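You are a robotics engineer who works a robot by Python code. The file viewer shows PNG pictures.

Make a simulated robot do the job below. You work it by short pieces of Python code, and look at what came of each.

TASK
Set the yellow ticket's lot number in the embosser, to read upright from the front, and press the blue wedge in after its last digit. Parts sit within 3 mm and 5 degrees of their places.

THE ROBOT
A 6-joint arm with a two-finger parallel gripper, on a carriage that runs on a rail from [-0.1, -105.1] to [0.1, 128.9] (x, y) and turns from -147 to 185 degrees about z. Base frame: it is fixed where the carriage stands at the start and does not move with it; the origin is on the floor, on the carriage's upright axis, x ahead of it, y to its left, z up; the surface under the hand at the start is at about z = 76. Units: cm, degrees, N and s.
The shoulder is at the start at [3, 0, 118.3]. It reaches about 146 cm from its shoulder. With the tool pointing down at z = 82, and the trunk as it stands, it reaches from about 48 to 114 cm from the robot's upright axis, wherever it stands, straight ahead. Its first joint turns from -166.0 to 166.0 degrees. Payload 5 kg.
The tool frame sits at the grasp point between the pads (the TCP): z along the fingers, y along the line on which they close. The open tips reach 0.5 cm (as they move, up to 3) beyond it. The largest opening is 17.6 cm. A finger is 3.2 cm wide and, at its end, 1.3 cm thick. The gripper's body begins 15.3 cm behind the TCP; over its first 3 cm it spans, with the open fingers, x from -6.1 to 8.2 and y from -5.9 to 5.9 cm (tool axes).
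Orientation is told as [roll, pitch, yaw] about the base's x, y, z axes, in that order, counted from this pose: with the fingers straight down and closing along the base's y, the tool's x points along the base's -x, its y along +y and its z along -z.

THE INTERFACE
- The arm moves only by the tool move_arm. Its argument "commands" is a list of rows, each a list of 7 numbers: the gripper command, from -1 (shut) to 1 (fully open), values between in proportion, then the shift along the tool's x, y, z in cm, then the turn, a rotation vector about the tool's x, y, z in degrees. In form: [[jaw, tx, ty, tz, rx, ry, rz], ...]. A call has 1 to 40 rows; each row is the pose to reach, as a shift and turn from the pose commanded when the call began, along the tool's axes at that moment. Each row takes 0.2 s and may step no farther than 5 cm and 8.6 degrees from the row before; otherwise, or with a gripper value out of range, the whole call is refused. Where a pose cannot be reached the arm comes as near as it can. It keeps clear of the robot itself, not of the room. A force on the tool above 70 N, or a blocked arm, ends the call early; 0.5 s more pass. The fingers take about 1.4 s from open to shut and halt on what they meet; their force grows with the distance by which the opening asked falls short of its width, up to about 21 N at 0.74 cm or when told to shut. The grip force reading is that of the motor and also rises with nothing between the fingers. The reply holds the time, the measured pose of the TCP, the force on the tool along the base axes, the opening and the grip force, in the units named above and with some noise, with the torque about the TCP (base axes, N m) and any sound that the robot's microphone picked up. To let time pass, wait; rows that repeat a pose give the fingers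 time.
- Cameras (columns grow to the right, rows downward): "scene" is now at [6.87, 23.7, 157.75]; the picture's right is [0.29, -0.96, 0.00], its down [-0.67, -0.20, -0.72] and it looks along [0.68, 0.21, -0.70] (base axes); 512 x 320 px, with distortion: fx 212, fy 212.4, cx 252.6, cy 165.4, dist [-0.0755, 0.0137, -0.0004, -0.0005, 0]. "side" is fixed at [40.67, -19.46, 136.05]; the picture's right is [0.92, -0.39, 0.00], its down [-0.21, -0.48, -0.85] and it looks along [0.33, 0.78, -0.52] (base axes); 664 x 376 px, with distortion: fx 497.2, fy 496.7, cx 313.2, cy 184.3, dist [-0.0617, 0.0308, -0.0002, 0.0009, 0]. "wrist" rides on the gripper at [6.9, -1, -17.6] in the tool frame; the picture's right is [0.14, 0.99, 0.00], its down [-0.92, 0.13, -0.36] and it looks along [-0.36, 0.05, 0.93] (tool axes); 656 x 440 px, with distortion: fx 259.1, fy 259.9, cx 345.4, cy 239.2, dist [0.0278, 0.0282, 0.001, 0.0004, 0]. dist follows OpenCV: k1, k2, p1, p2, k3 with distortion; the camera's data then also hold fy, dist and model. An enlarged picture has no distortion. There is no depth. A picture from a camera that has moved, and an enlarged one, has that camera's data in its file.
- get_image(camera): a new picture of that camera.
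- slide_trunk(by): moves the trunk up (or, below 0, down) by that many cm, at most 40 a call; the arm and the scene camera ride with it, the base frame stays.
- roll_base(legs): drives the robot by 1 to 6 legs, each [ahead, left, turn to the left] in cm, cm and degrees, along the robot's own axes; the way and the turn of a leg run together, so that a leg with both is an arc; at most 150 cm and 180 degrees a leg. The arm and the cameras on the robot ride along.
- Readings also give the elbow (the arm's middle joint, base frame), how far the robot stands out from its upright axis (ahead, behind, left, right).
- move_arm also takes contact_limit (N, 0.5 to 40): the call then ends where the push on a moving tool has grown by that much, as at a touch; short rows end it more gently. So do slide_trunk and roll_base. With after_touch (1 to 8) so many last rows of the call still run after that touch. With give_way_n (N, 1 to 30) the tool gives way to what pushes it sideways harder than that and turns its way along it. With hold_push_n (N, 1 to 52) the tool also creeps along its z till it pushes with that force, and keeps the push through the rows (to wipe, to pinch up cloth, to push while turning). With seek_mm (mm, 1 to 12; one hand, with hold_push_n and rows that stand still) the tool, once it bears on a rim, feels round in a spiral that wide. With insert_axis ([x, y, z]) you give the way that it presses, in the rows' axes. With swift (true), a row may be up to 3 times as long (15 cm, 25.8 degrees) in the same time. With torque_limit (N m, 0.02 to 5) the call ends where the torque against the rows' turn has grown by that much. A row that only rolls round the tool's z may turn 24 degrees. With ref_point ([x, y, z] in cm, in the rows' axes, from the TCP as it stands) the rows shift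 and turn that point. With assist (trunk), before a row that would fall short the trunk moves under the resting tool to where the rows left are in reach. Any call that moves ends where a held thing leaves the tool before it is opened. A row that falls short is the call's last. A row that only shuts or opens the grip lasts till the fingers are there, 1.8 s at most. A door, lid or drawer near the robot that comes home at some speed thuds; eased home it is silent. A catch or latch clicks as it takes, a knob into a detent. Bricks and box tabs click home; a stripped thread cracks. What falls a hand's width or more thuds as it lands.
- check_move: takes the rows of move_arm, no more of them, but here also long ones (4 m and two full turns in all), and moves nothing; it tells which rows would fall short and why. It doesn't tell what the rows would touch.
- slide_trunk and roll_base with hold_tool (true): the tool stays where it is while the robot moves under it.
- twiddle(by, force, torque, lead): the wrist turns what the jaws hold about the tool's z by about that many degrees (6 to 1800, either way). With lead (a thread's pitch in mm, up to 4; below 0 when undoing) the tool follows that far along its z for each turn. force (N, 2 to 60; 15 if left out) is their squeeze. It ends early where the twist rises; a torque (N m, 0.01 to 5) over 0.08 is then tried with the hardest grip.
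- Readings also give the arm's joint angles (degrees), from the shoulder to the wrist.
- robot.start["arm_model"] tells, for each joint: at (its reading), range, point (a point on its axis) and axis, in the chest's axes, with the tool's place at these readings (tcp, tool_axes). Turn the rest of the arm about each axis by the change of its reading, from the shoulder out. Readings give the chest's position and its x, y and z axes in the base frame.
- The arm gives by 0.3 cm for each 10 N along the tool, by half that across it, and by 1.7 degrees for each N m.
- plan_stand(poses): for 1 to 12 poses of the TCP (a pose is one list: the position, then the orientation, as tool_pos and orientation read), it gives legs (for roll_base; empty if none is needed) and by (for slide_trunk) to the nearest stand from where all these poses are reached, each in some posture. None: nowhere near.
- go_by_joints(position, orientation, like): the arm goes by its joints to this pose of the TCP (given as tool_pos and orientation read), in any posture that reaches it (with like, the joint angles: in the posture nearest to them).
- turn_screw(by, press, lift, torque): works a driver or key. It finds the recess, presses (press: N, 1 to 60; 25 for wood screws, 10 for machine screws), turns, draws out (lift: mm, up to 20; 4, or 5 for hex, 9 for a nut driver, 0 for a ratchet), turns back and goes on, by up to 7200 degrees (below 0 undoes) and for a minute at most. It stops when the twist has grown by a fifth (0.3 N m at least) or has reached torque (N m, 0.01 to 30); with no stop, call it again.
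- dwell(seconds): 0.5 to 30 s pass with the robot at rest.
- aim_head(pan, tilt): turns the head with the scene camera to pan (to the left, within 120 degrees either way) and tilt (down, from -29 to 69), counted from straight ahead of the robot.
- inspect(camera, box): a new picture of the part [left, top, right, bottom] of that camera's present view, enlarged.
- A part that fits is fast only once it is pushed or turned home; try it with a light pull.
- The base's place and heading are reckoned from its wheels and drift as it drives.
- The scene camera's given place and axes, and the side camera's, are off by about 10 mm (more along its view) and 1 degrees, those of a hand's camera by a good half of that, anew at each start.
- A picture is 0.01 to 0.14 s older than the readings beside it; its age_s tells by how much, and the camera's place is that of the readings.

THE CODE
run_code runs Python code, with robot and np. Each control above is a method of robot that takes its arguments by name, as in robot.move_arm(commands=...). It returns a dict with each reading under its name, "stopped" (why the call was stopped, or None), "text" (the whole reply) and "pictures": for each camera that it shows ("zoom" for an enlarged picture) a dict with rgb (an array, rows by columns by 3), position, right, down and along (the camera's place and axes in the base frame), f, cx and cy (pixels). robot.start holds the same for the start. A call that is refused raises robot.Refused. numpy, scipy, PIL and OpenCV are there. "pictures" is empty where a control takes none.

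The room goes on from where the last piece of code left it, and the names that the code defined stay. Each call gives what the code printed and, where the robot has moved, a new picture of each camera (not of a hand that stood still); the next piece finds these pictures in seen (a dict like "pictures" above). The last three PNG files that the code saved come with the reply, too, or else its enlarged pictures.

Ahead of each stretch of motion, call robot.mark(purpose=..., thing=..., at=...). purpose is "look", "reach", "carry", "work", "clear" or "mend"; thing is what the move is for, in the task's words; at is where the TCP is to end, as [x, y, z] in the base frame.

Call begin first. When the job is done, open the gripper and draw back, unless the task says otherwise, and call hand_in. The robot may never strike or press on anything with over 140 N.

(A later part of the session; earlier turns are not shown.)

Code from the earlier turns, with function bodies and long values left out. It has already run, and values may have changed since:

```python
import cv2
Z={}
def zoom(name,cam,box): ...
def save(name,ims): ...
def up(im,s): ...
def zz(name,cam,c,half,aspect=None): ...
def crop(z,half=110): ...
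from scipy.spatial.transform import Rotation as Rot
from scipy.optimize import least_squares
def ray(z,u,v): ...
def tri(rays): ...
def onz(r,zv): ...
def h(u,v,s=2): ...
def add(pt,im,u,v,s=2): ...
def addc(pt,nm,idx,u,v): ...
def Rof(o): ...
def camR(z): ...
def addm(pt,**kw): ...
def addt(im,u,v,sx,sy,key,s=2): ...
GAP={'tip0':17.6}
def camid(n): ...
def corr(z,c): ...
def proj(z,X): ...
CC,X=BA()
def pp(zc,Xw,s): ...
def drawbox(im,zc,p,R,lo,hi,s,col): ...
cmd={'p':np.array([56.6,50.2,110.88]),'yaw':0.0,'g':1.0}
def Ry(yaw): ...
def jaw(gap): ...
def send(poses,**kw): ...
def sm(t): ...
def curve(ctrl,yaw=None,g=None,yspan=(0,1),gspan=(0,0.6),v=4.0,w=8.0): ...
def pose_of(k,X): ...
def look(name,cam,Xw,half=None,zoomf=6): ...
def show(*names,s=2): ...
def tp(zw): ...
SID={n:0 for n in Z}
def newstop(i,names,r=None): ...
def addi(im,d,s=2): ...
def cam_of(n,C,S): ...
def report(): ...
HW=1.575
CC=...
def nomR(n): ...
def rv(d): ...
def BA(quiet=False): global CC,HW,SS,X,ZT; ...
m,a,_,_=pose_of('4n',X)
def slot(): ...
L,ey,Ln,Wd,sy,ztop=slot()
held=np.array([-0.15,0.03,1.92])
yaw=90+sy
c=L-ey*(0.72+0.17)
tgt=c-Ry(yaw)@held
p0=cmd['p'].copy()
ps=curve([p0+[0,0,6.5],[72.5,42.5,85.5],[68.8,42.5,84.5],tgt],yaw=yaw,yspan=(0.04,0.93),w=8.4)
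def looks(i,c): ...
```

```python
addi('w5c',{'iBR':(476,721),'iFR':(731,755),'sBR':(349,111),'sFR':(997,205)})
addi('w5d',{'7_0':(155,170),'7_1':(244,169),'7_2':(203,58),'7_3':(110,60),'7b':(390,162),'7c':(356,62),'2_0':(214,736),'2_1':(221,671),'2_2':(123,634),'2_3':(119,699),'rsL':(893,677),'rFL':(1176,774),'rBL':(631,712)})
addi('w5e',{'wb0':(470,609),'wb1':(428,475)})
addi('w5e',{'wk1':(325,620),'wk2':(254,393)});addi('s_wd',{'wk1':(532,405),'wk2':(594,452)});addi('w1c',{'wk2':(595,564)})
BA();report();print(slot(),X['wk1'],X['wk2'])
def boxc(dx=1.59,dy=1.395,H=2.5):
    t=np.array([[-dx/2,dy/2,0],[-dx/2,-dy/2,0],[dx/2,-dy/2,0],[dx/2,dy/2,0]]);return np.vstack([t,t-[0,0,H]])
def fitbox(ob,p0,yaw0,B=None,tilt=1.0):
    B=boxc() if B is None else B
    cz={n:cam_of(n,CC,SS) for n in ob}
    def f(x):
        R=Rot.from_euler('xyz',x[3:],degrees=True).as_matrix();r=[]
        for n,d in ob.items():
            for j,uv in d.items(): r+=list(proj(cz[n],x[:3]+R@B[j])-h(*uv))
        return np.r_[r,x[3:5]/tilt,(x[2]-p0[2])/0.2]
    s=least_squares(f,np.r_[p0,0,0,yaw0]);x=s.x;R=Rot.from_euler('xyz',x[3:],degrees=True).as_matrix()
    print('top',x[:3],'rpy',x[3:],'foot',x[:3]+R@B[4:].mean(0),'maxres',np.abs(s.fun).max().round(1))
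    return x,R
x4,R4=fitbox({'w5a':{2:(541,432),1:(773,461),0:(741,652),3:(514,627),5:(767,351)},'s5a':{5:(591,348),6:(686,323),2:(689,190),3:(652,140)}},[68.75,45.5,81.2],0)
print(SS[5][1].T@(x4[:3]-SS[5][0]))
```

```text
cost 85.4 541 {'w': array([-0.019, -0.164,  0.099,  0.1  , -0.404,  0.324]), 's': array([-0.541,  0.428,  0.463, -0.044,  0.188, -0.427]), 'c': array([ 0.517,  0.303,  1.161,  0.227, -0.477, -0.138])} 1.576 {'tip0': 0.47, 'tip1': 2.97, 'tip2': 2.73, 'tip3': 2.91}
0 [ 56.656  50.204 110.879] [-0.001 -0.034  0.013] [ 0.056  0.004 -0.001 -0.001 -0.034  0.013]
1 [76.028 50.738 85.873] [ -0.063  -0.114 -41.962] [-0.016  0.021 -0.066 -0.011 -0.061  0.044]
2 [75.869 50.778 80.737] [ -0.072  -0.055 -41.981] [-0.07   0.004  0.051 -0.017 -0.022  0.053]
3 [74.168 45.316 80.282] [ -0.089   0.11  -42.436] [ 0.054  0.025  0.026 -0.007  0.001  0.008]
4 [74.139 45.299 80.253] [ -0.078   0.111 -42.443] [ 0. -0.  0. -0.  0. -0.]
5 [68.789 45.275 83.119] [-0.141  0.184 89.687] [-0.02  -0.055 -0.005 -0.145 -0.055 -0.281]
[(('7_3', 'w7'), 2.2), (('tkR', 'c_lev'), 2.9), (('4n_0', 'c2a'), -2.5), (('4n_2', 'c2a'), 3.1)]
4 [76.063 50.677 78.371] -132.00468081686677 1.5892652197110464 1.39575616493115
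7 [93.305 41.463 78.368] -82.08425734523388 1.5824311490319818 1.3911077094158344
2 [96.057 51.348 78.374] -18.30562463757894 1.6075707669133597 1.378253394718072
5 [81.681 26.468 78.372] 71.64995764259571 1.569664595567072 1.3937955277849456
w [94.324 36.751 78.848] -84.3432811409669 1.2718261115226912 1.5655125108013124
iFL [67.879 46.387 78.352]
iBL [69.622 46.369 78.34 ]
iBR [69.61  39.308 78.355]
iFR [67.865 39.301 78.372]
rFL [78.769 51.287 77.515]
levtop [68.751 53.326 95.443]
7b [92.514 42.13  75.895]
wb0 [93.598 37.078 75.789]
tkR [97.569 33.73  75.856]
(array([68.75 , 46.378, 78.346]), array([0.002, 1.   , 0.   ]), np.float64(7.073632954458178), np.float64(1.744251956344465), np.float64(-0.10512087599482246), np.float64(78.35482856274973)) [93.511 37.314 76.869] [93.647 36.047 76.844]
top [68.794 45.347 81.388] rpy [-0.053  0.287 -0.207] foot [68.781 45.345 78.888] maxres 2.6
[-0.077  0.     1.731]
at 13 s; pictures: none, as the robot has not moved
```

```python
EDG=[(0,1),(1,2),(2,3),(3,0),(4,5),(5,6),(6,7),(7,4),(0,4),(1,5),(2,6),(3,7)]
def overlay(n,boxes,c=None,half=130,s=4,pts=()):
    zc=cam_of(n,CC,SS);im=up(Z[n]['rgb'],s).copy()
    for Pw,col in boxes:
        for i,j in EDG:
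            if max(i,j)<len(Pw): cv2.line(im,pp(zc,Pw[i],s),pp(zc,Pw[j],s),col,1,cv2.LINE_AA)
    for q in pts: cv2.circle(im,pp(zc,q,s),3,(255,0,255),1)
    u,v=pp(zc,boxes[0][0].mean(0) if c is None else c,s);hh=half*s
    return im[max(0,v-hh):v+hh,max(0,u-hh):u+hh]
p,R=SS[5];top=p+R@[-0.149,0.03,1.92];Rb=R@Ry(90).T
slotP=lambda:np.array([X[k] for k in ['iFL','iFR','iBR','iBL']])
tips=[p+R@[sx*HW,sy_*0.8,2.82] for sx in(1,-1) for sy_ in (1,-1)]
bx=[(top+boxc()@Rb.T,(0,255,0)),(slotP(),(0,255,255))]
save('ov.png',[overlay('s5a',bx,half=90,pts=tips),overlay('w5a',bx,half=120,pts=tips)])
save('ov2.png',[overlay('c5a',bx,half=90,pts=tips)])
```

```text
at 13 s; pictures: ov.png, ov2.png
```

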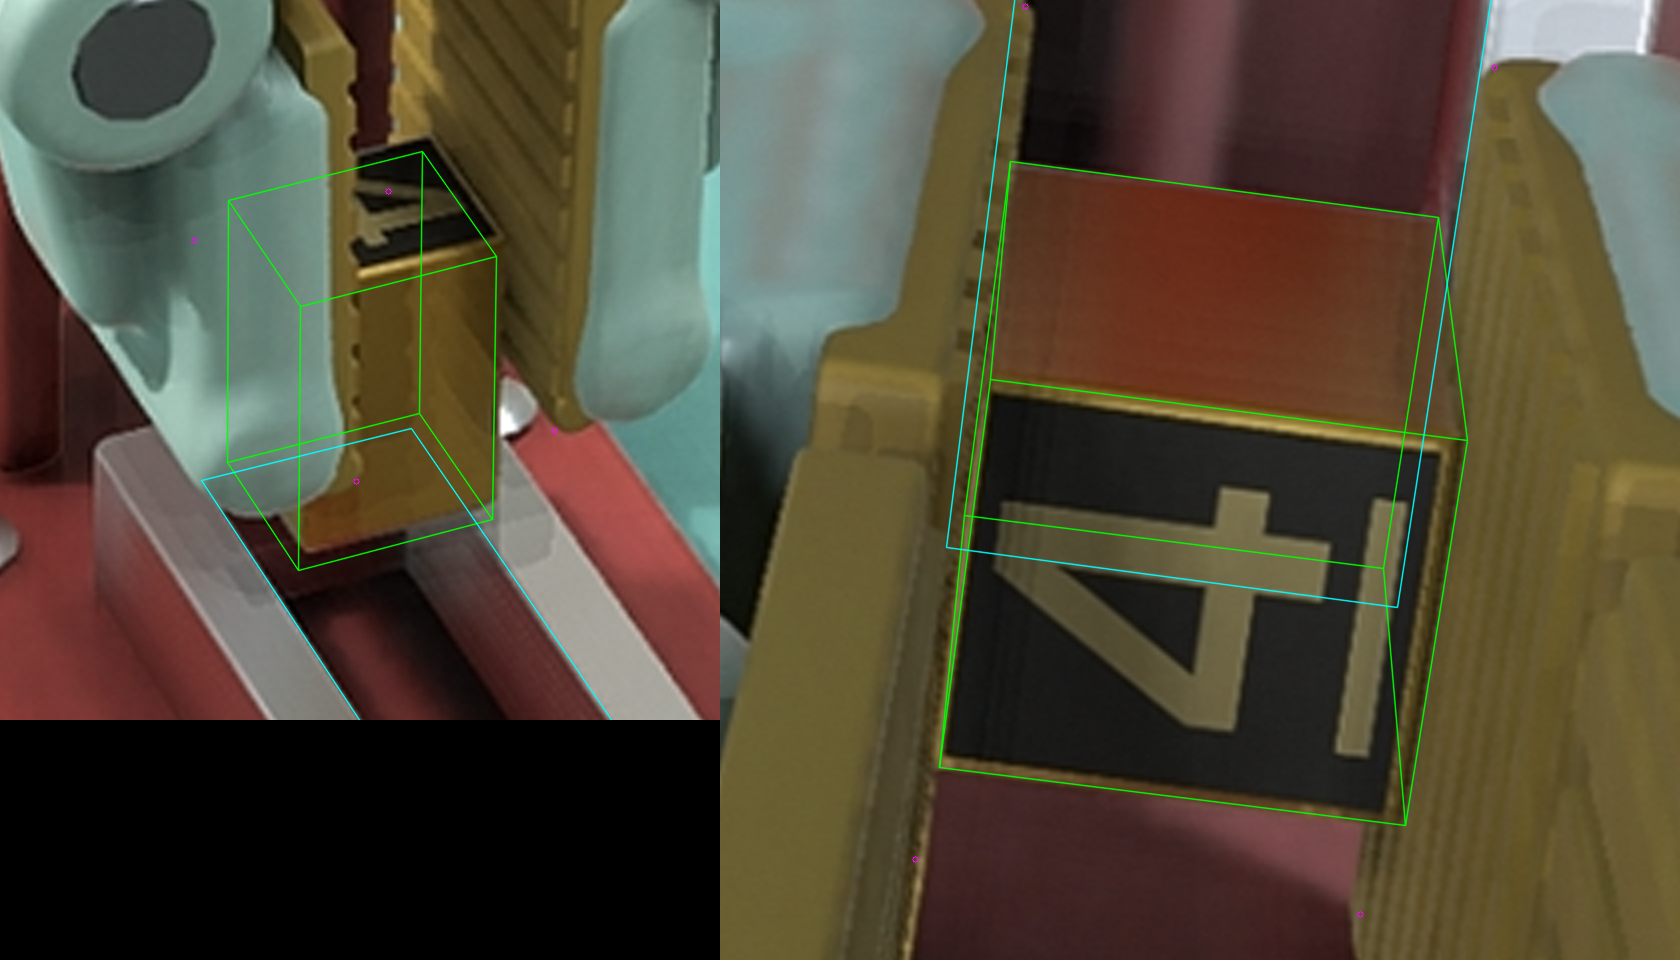

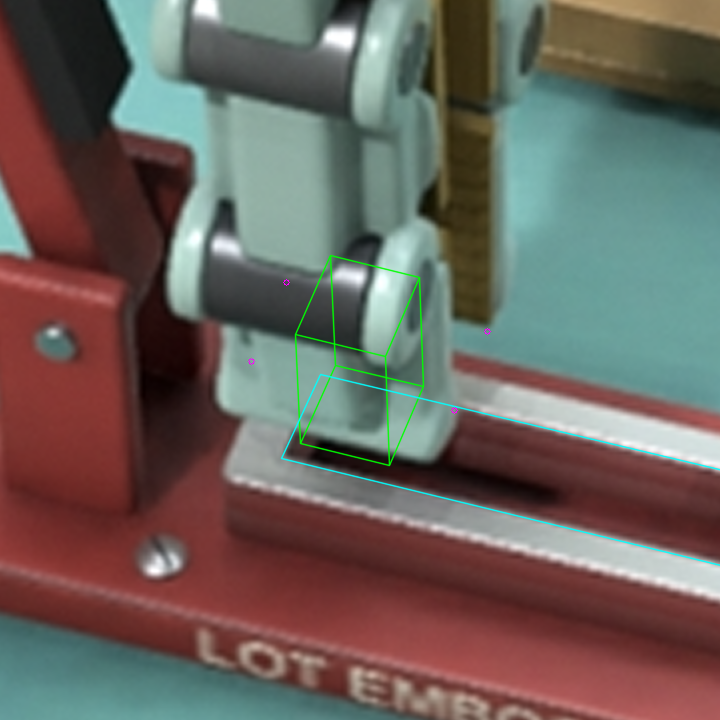

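```python
p0=cmd['p'].copy();yaw=cmd['yaw']+0.1;g=cmd['g']
dx=-0.03
ps=[(p0+[dx,0,-0.2],yaw,g),(p0+[dx,0,-0.55],yaw,g),(p0+[dx,0.02,-0.95],yaw,g),(p0+[dx,0.12,-1.35],yaw,g),(p0+[dx,0.2,-1.65],yaw,g),(p0+[dx,0.22,-1.82],yaw,g)]
robot.mark(purpose='carry',thing='type 4',at=[float(v) for v in ps[-1][0]])
r=send(ps,contact_limit=6)
looks(6,[68.77,43.5,79])
```

```text
{'stopped': None, 'time_s': 14.3, 'tool_pos': [68.74, 45.51, 81.47], 'orientation': [-0.2, 0.2, 90.0], 'wrist_force': [0.6, -1.6, 1.9], 'torque': [0.01, -0.17, 0.02], 'finger_gap': 1.6, 'grip_force': 17.6} cmd [68.75  45.539 81.331] 90.0
stop 6 [68.754 45.53  81.422] [-0.15   0.117 90.012]
at 14 s; pictures: scene, wrist, side, w6a.png, s6a.png, w6b.png
```

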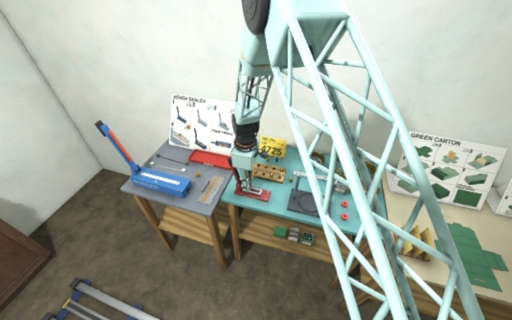

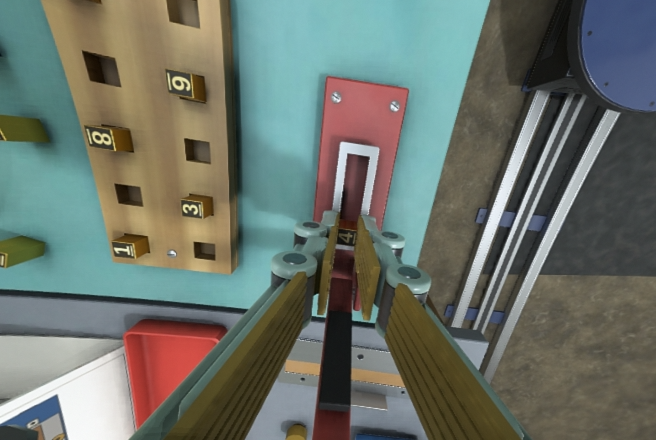

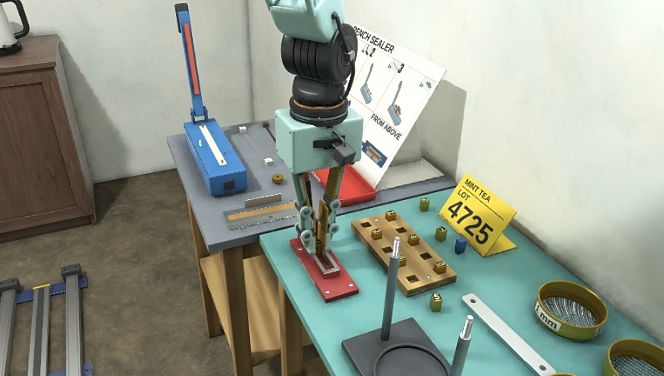

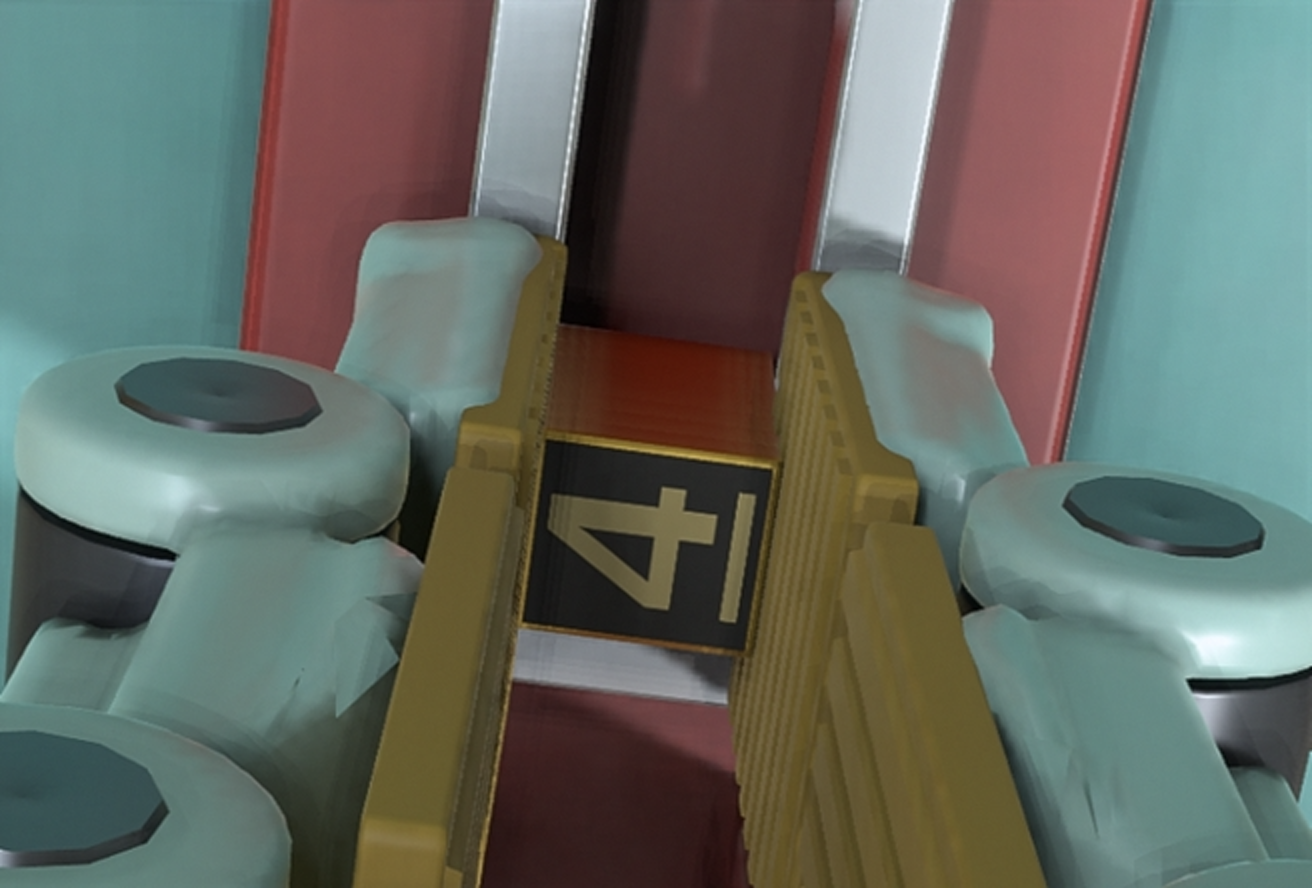

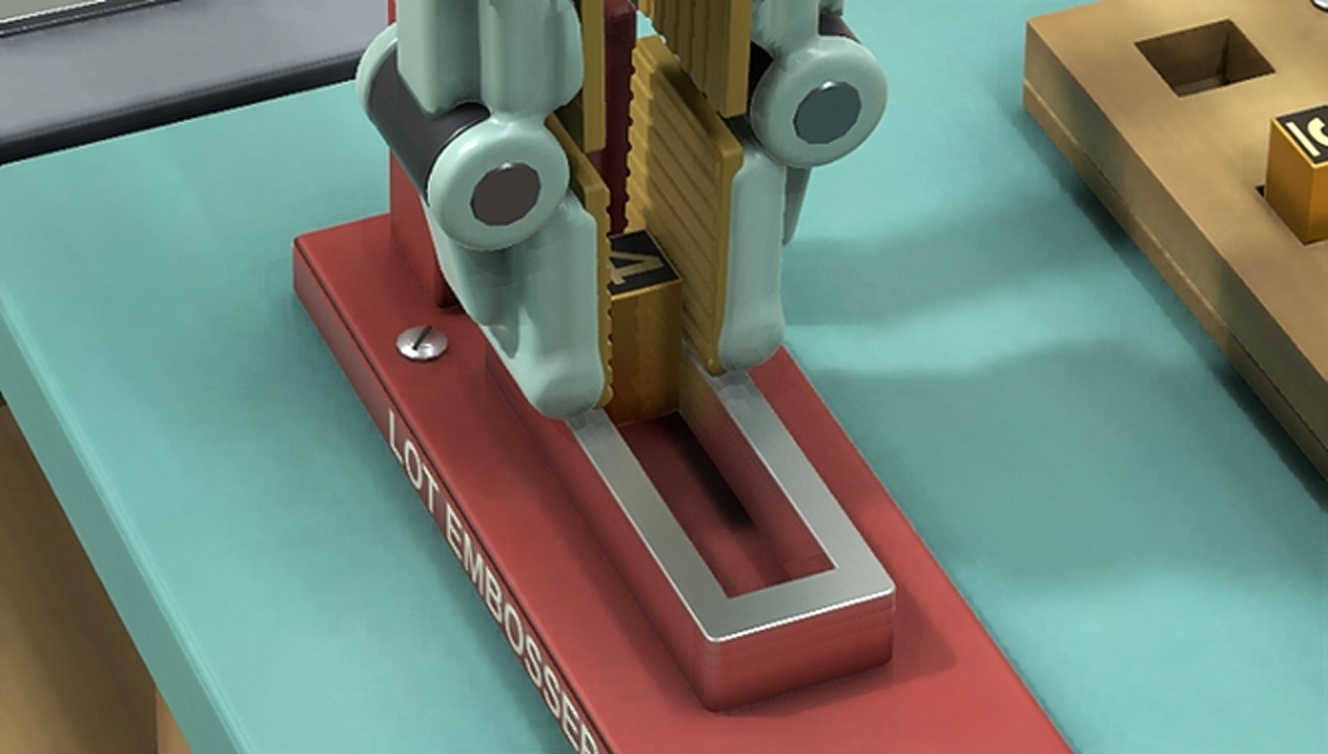

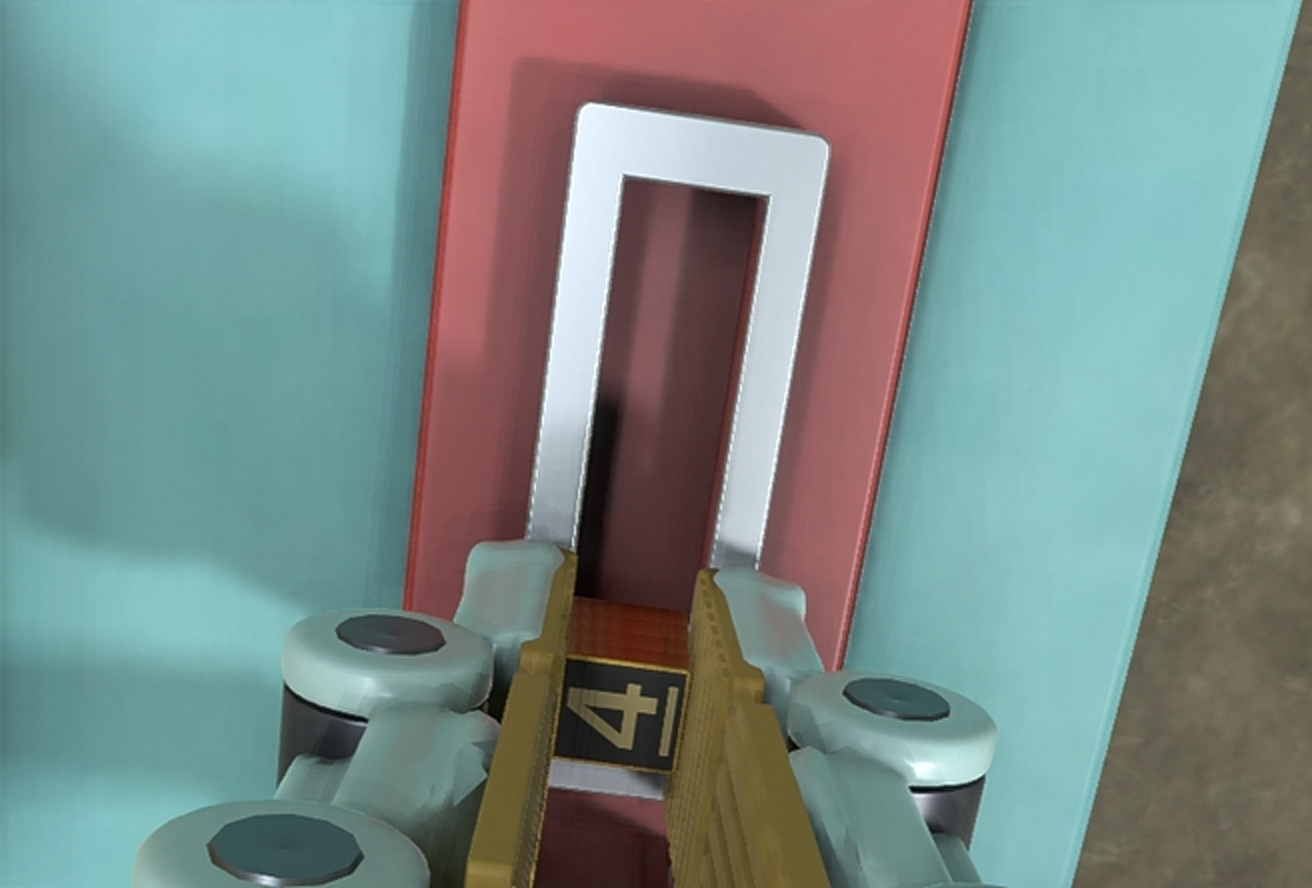

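```python
def release_and_go(k,label,yaw,off=1.02,depth=0.9,gap=3.2,via=None,ysp=(0.22,0.85),up_=6):
    m=pose_of(k,X)[0]
    tgt=m+Ry(yaw)@[off,0,0];tgt[2]=m[2]-depth+2.83
    p0=cmd['p'].copy()
    robot.mark(purpose='clear',thing=label[0],at=[float(v) for v in p0+[0,0,2]])
    send([(p0+[0,0,0],cmd['yaw'],jaw(gap))])
    ctrl=[p0+[0,0,up_],p0+[0,-1,up_+1]]+(via or [])+[tgt+[0,0,up_+2],tgt+[0,0,up_],tgt]
    ps=curve(ctrl,yaw=yaw,yspan=ysp,v=3.2,w=8.2)
    for p in ps: print(p[0],round(p[1],1))
    robot.mark(purpose='reach',thing=label[1],at=[float(v) for v in tgt])
    return ps
def looks_g(i,k):
    m=pose_of(k,X)[0]
    look('w%da'%i,'wrist',cmd['p']+Ry(cmd['yaw'])@[0,0,2.5],zoomf=6)
    look('s%da'%i,'side',m+[0,0,1],zoomf=6)
    look('s%db'%i,'side',[68.77,43.5,79],zoomf=6)
    newstop(i,['w%da'%i,'s%da'%i,'s%db'%i])
    show('w%da'%i,'s%da'%i,'s%db'%i)
ps=release_and_go('7',('type 4','type 7'),90+pose_of('7',X)[1])
assert all(p[0][2]>83.3 for p in ps if 70<p[0][0]<91)
r=send(ps)
looks_g(7,'7')
```

```text
{'stopped': None, 'time_s': 16.0, 'tool_pos': [68.82, 45.51, 81.45], 'orientation': [0.3, 0.1, 90.0], 'wrist_force': [0.8, -0.6, 5.1], 'torque': [-0.02, 0.08, 0.02], 'finger_gap': 3.15, 'grip_force': 0.1} cmd [68.75  45.539 81.331] 90.0
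[68.75  45.538 81.564] 90.0
[68.758 45.527 82.263] 90.0
[68.855 45.47  83.421] 90.0
[69.437 45.27  84.916] 90.0
[71.03  44.874 86.162] 88.5
[73.09  44.442 86.835] 82.6
[75.236 44.034 87.186] 74.5
[77.408 43.646 87.355] 66.4
[79.59  43.273 87.395] 58.4
[81.772 42.914 87.322] 50.3
[83.95  42.567 87.133] 42.2
[86.113 42.232 86.803] 34.2
[88.235 41.911 86.267] 26.1
[90.233 41.617 85.373] 18.0
[91.689 41.408 83.929] 10.9
[92.198 41.336 82.391] 8.0
[92.287 41.324 81.23 ] 7.9
[92.295 41.323 80.531] 7.9
[92.295 41.323 80.298] 7.9
{'stopped': None, 'time_s': 20.3, 'tool_pos': [92.31, 41.42, 80.41], 'orientation': [-0.2, 0.1, 8.1], 'wrist_force': [0.0, 0.1, -0.3], 'torque': [0.0, -0.04, 0.0], 'finger_gap': 3.15, 'grip_force': 0.0} cmd [92.295 41.323 80.298] 7.92
stop 7 [92.347 41.354 80.374] [-0.123 -0.014  8.001]
at 20 s; pictures: scene, wrist, side, w7a.png, s7a.png, s7b.png
```

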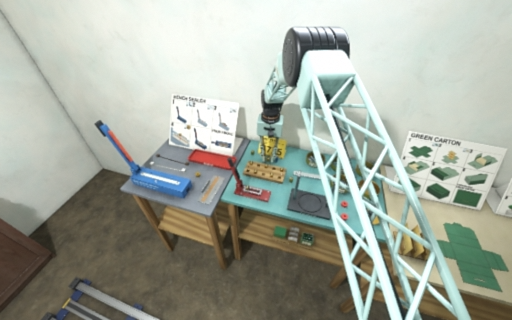

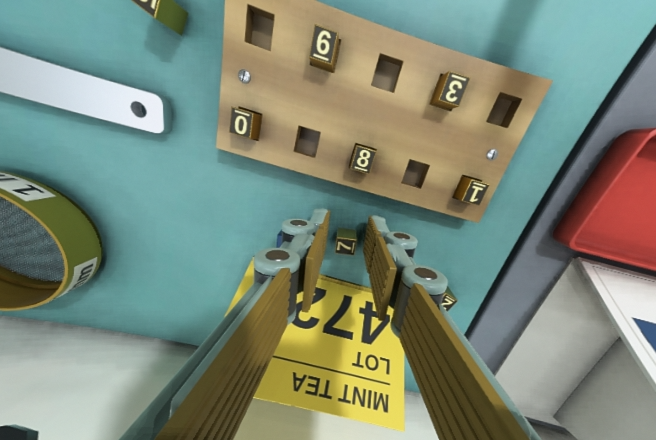

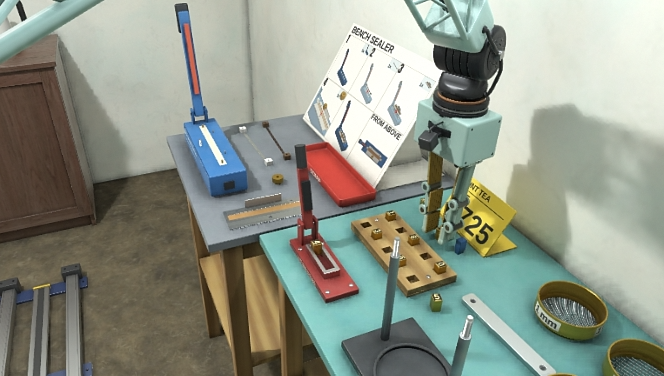

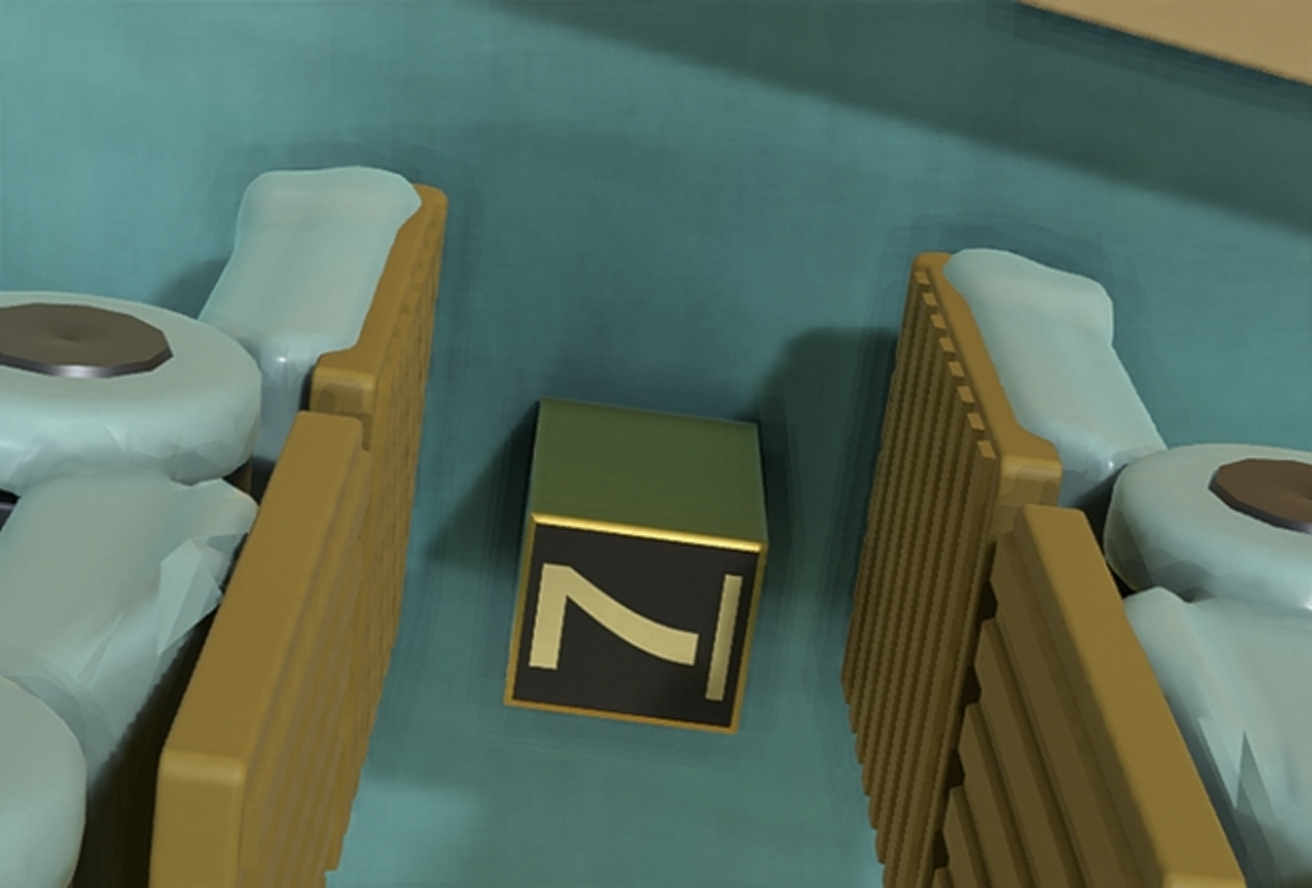

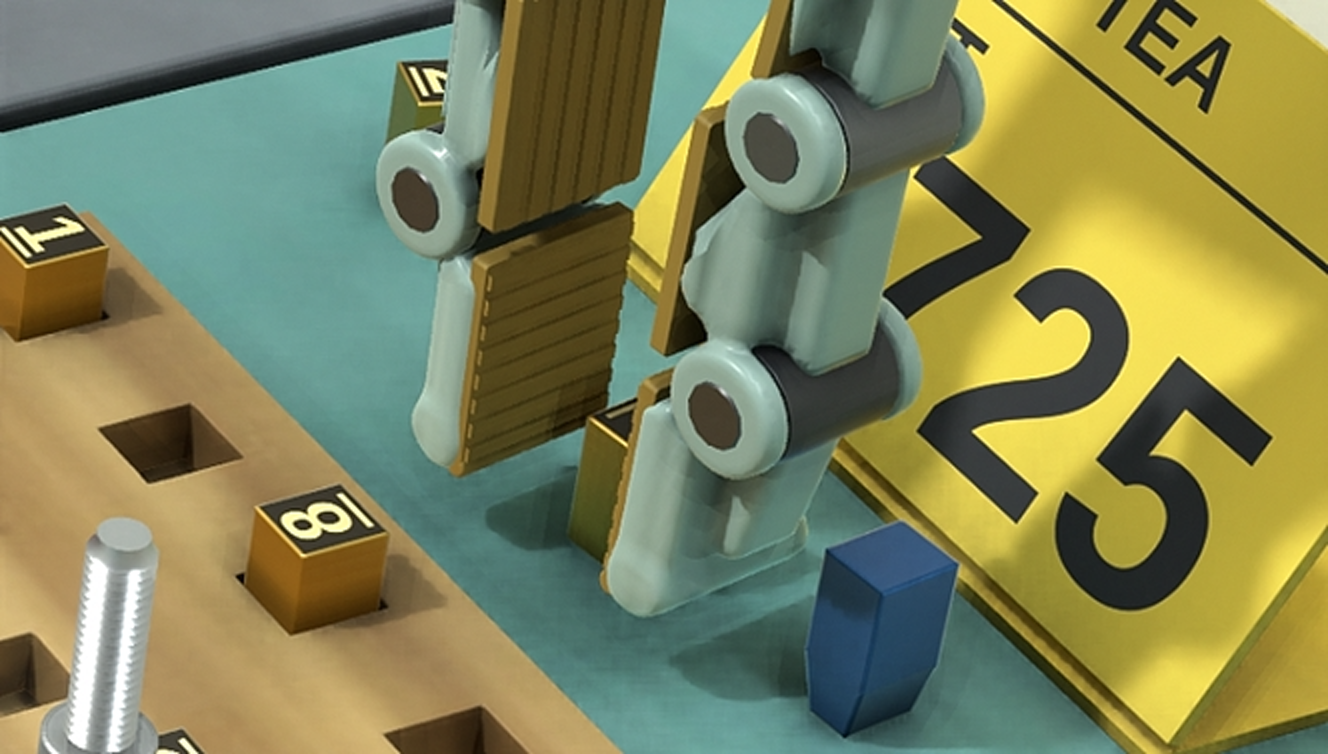

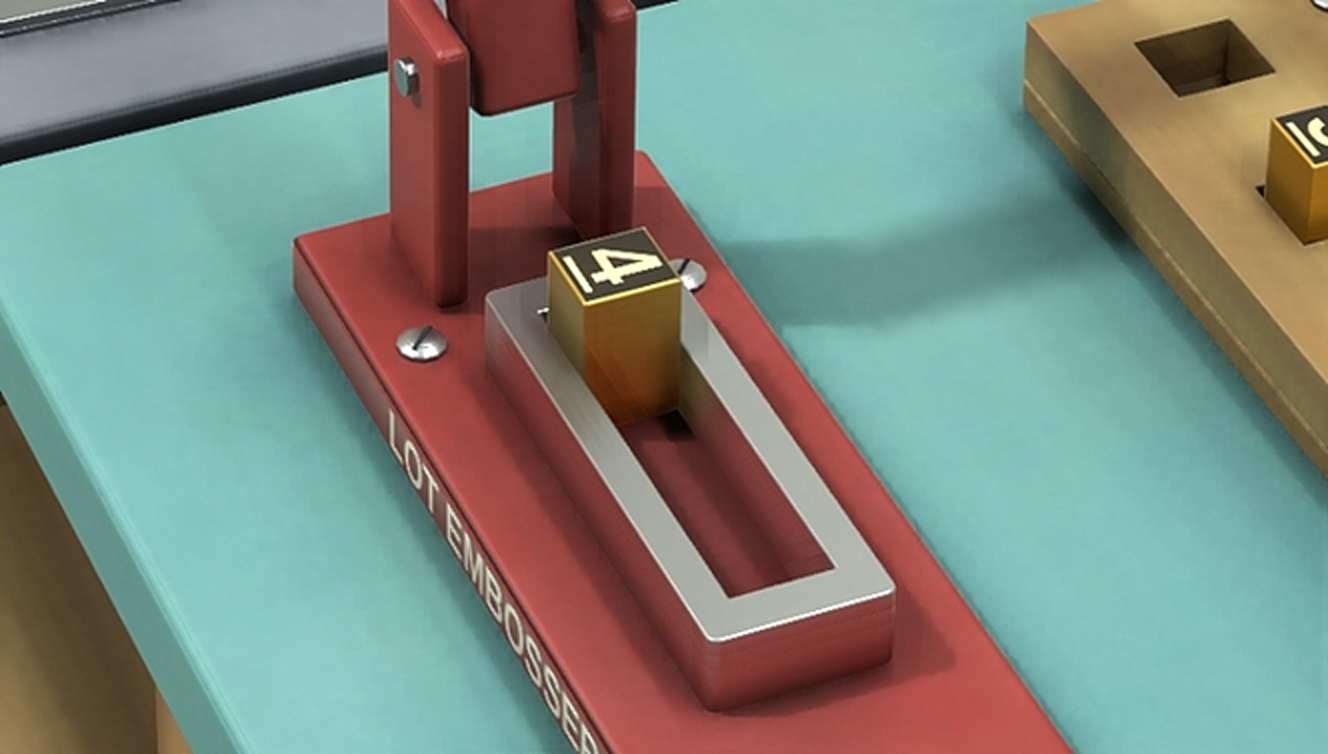

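```python
addi('w7a',{'7_0':(736,733),'7_1':(768,542),'7_2':(532,513),'7_3':(504,705),'7b':(757,424),'7c':(540,399)})
GAP['tip3b']=3.15
addt('w7a',446,196,1,-1,'tip3b');addt('w7a',915,257,1,1,'tip3b');addt('w7a',842,680,-1,1,'tip3b');addt('s7a',462,474,1,1,'tip3b')
look('w7b','wrist',[86,41,77.7],zoomf=1.9);SID['w7b']=7
BA(True)
m,a,_,_=pose_of('7',X);print('in tool',SS[7][1].T@(m-SS[7][0]),a)
x,R=fitbox({'s7b':{0:(548,251),1:(583,303),2:(681,277),3:(645,227),6:(678,409)}},[68.78,45.63,79.45],0,tilt=0.3)
show('w7b')
```

```text
cost 89.0 573 {'w': array([-0.018, -0.159,  0.107,  0.103, -0.41 ,  0.311]), 's': array([-0.53 ,  0.413,  0.53 , -0.041,  0.178, -0.437]), 'c': array([ 0.519,  0.295,  1.231,  0.23 , -0.485, -0.148])} 1.574 {'tip0': 0.47, 'tip1': 2.96, 'tip2': 2.72, 'tip3': 2.9, 'tip3b': 2.91}
6 [68.754 45.53  81.422] [-0.15   0.117 90.012] [-0. -0. -0. -0.  0.  0.]
7 [92.356 41.329 80.341] [-0.15   0.004  8.015] [ 0.009 -0.025 -0.033 -0.03   0.014  0.015]
[(('tkR', 'c_lev'), 2.9), (('4n_0', 'c2a'), -2.5), (('4n_2', 'c2a'), 3.1)]
in tool [-0.939  0.025  1.941] -82.17757017474099
top [68.85  45.739 79.477] rpy [-0.095  0.011 -0.546] foot [68.85  45.735 76.977] maxres 1.0
at 20 s; pictures: w7b.png
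```

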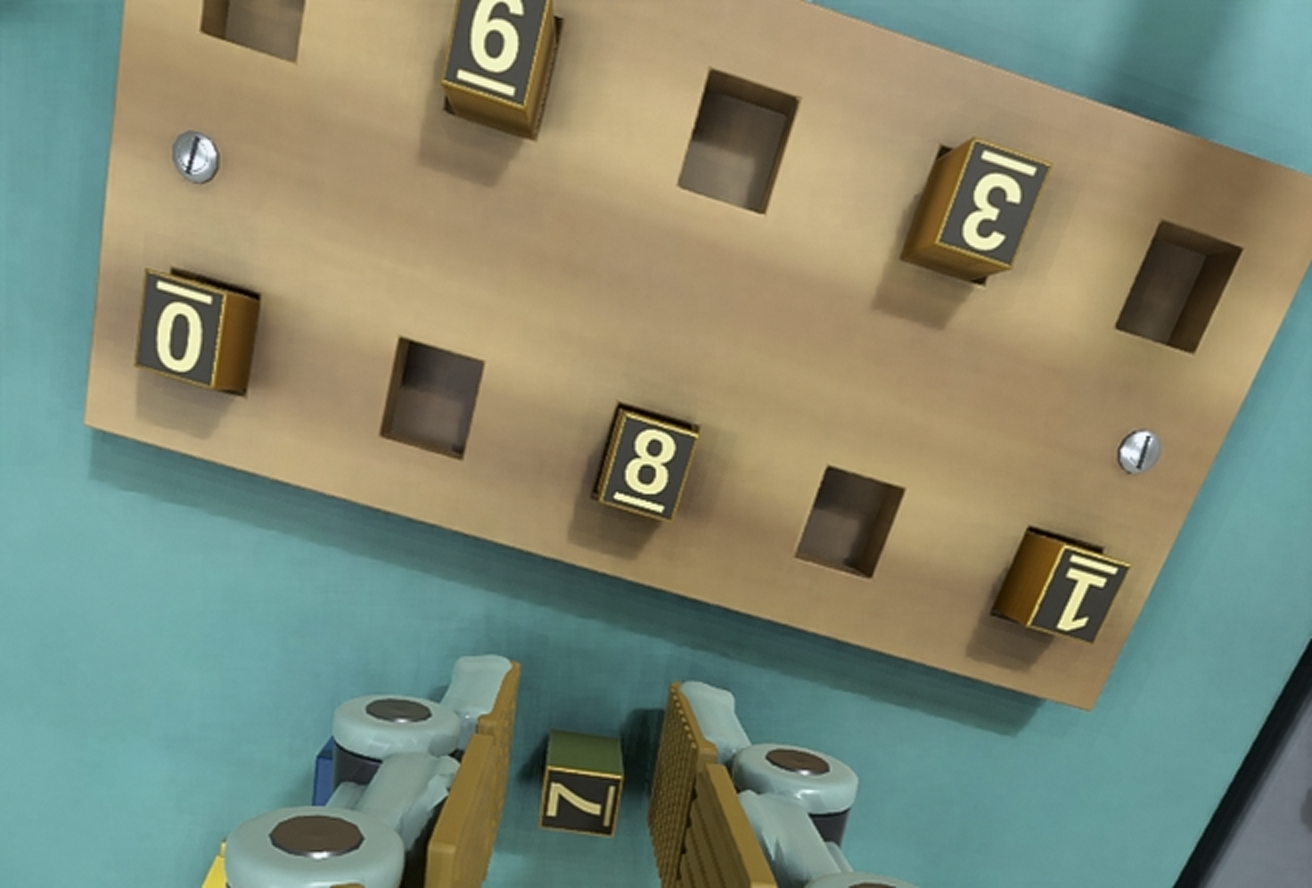

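```python
addi('w7b',{'rsR':(196,156),'rsL':(1139,452),'rBR':(85,425),'rBL':(1091,710)})
tgt=cmd['p']+Ry(cmd['yaw'])@[0.1,0,-0.08]
robot.mark(purpose='reach',thing='type 7',at=[float(v) for v in tgt])
r=send([(tgt,cmd['yaw']-0.1,cmd['g']),(tgt,cmd['yaw']-0.1,jaw(0.7))])
look('w8a','wrist',cmd['p']+Ry(cmd['yaw'])@[0,0,2.5],zoomf=6)
look('s8a','side',pose_of('7',X)[0]+[0,0,1],zoomf=6)
look('w8b','wrist',[86,41,77.7],zoomf=1.9)
newstop(8,['w8a','s8a','w8b']);show('w8a','s8a','w8b')
```

```text
{'stopped': None, 'time_s': 21.0, 'tool_pos': [92.19, 41.36, 80.38], 'orientation': [-0.2, 0.0, 8.1], 'wrist_force': [-0.1, 0.1, 1.0], 'torque': [-0.01, 0.01, -0.02], 'finger_gap': 1.62, 'grip_force': 16.9} cmd [92.196 41.309 80.378] 7.82
stop 8 [92.203 41.28  80.416] [-0.156 -0.041  7.979]
at 21 s; pictures: scene, wrist, side, w8a.png, s8a.png, w8b.png
```

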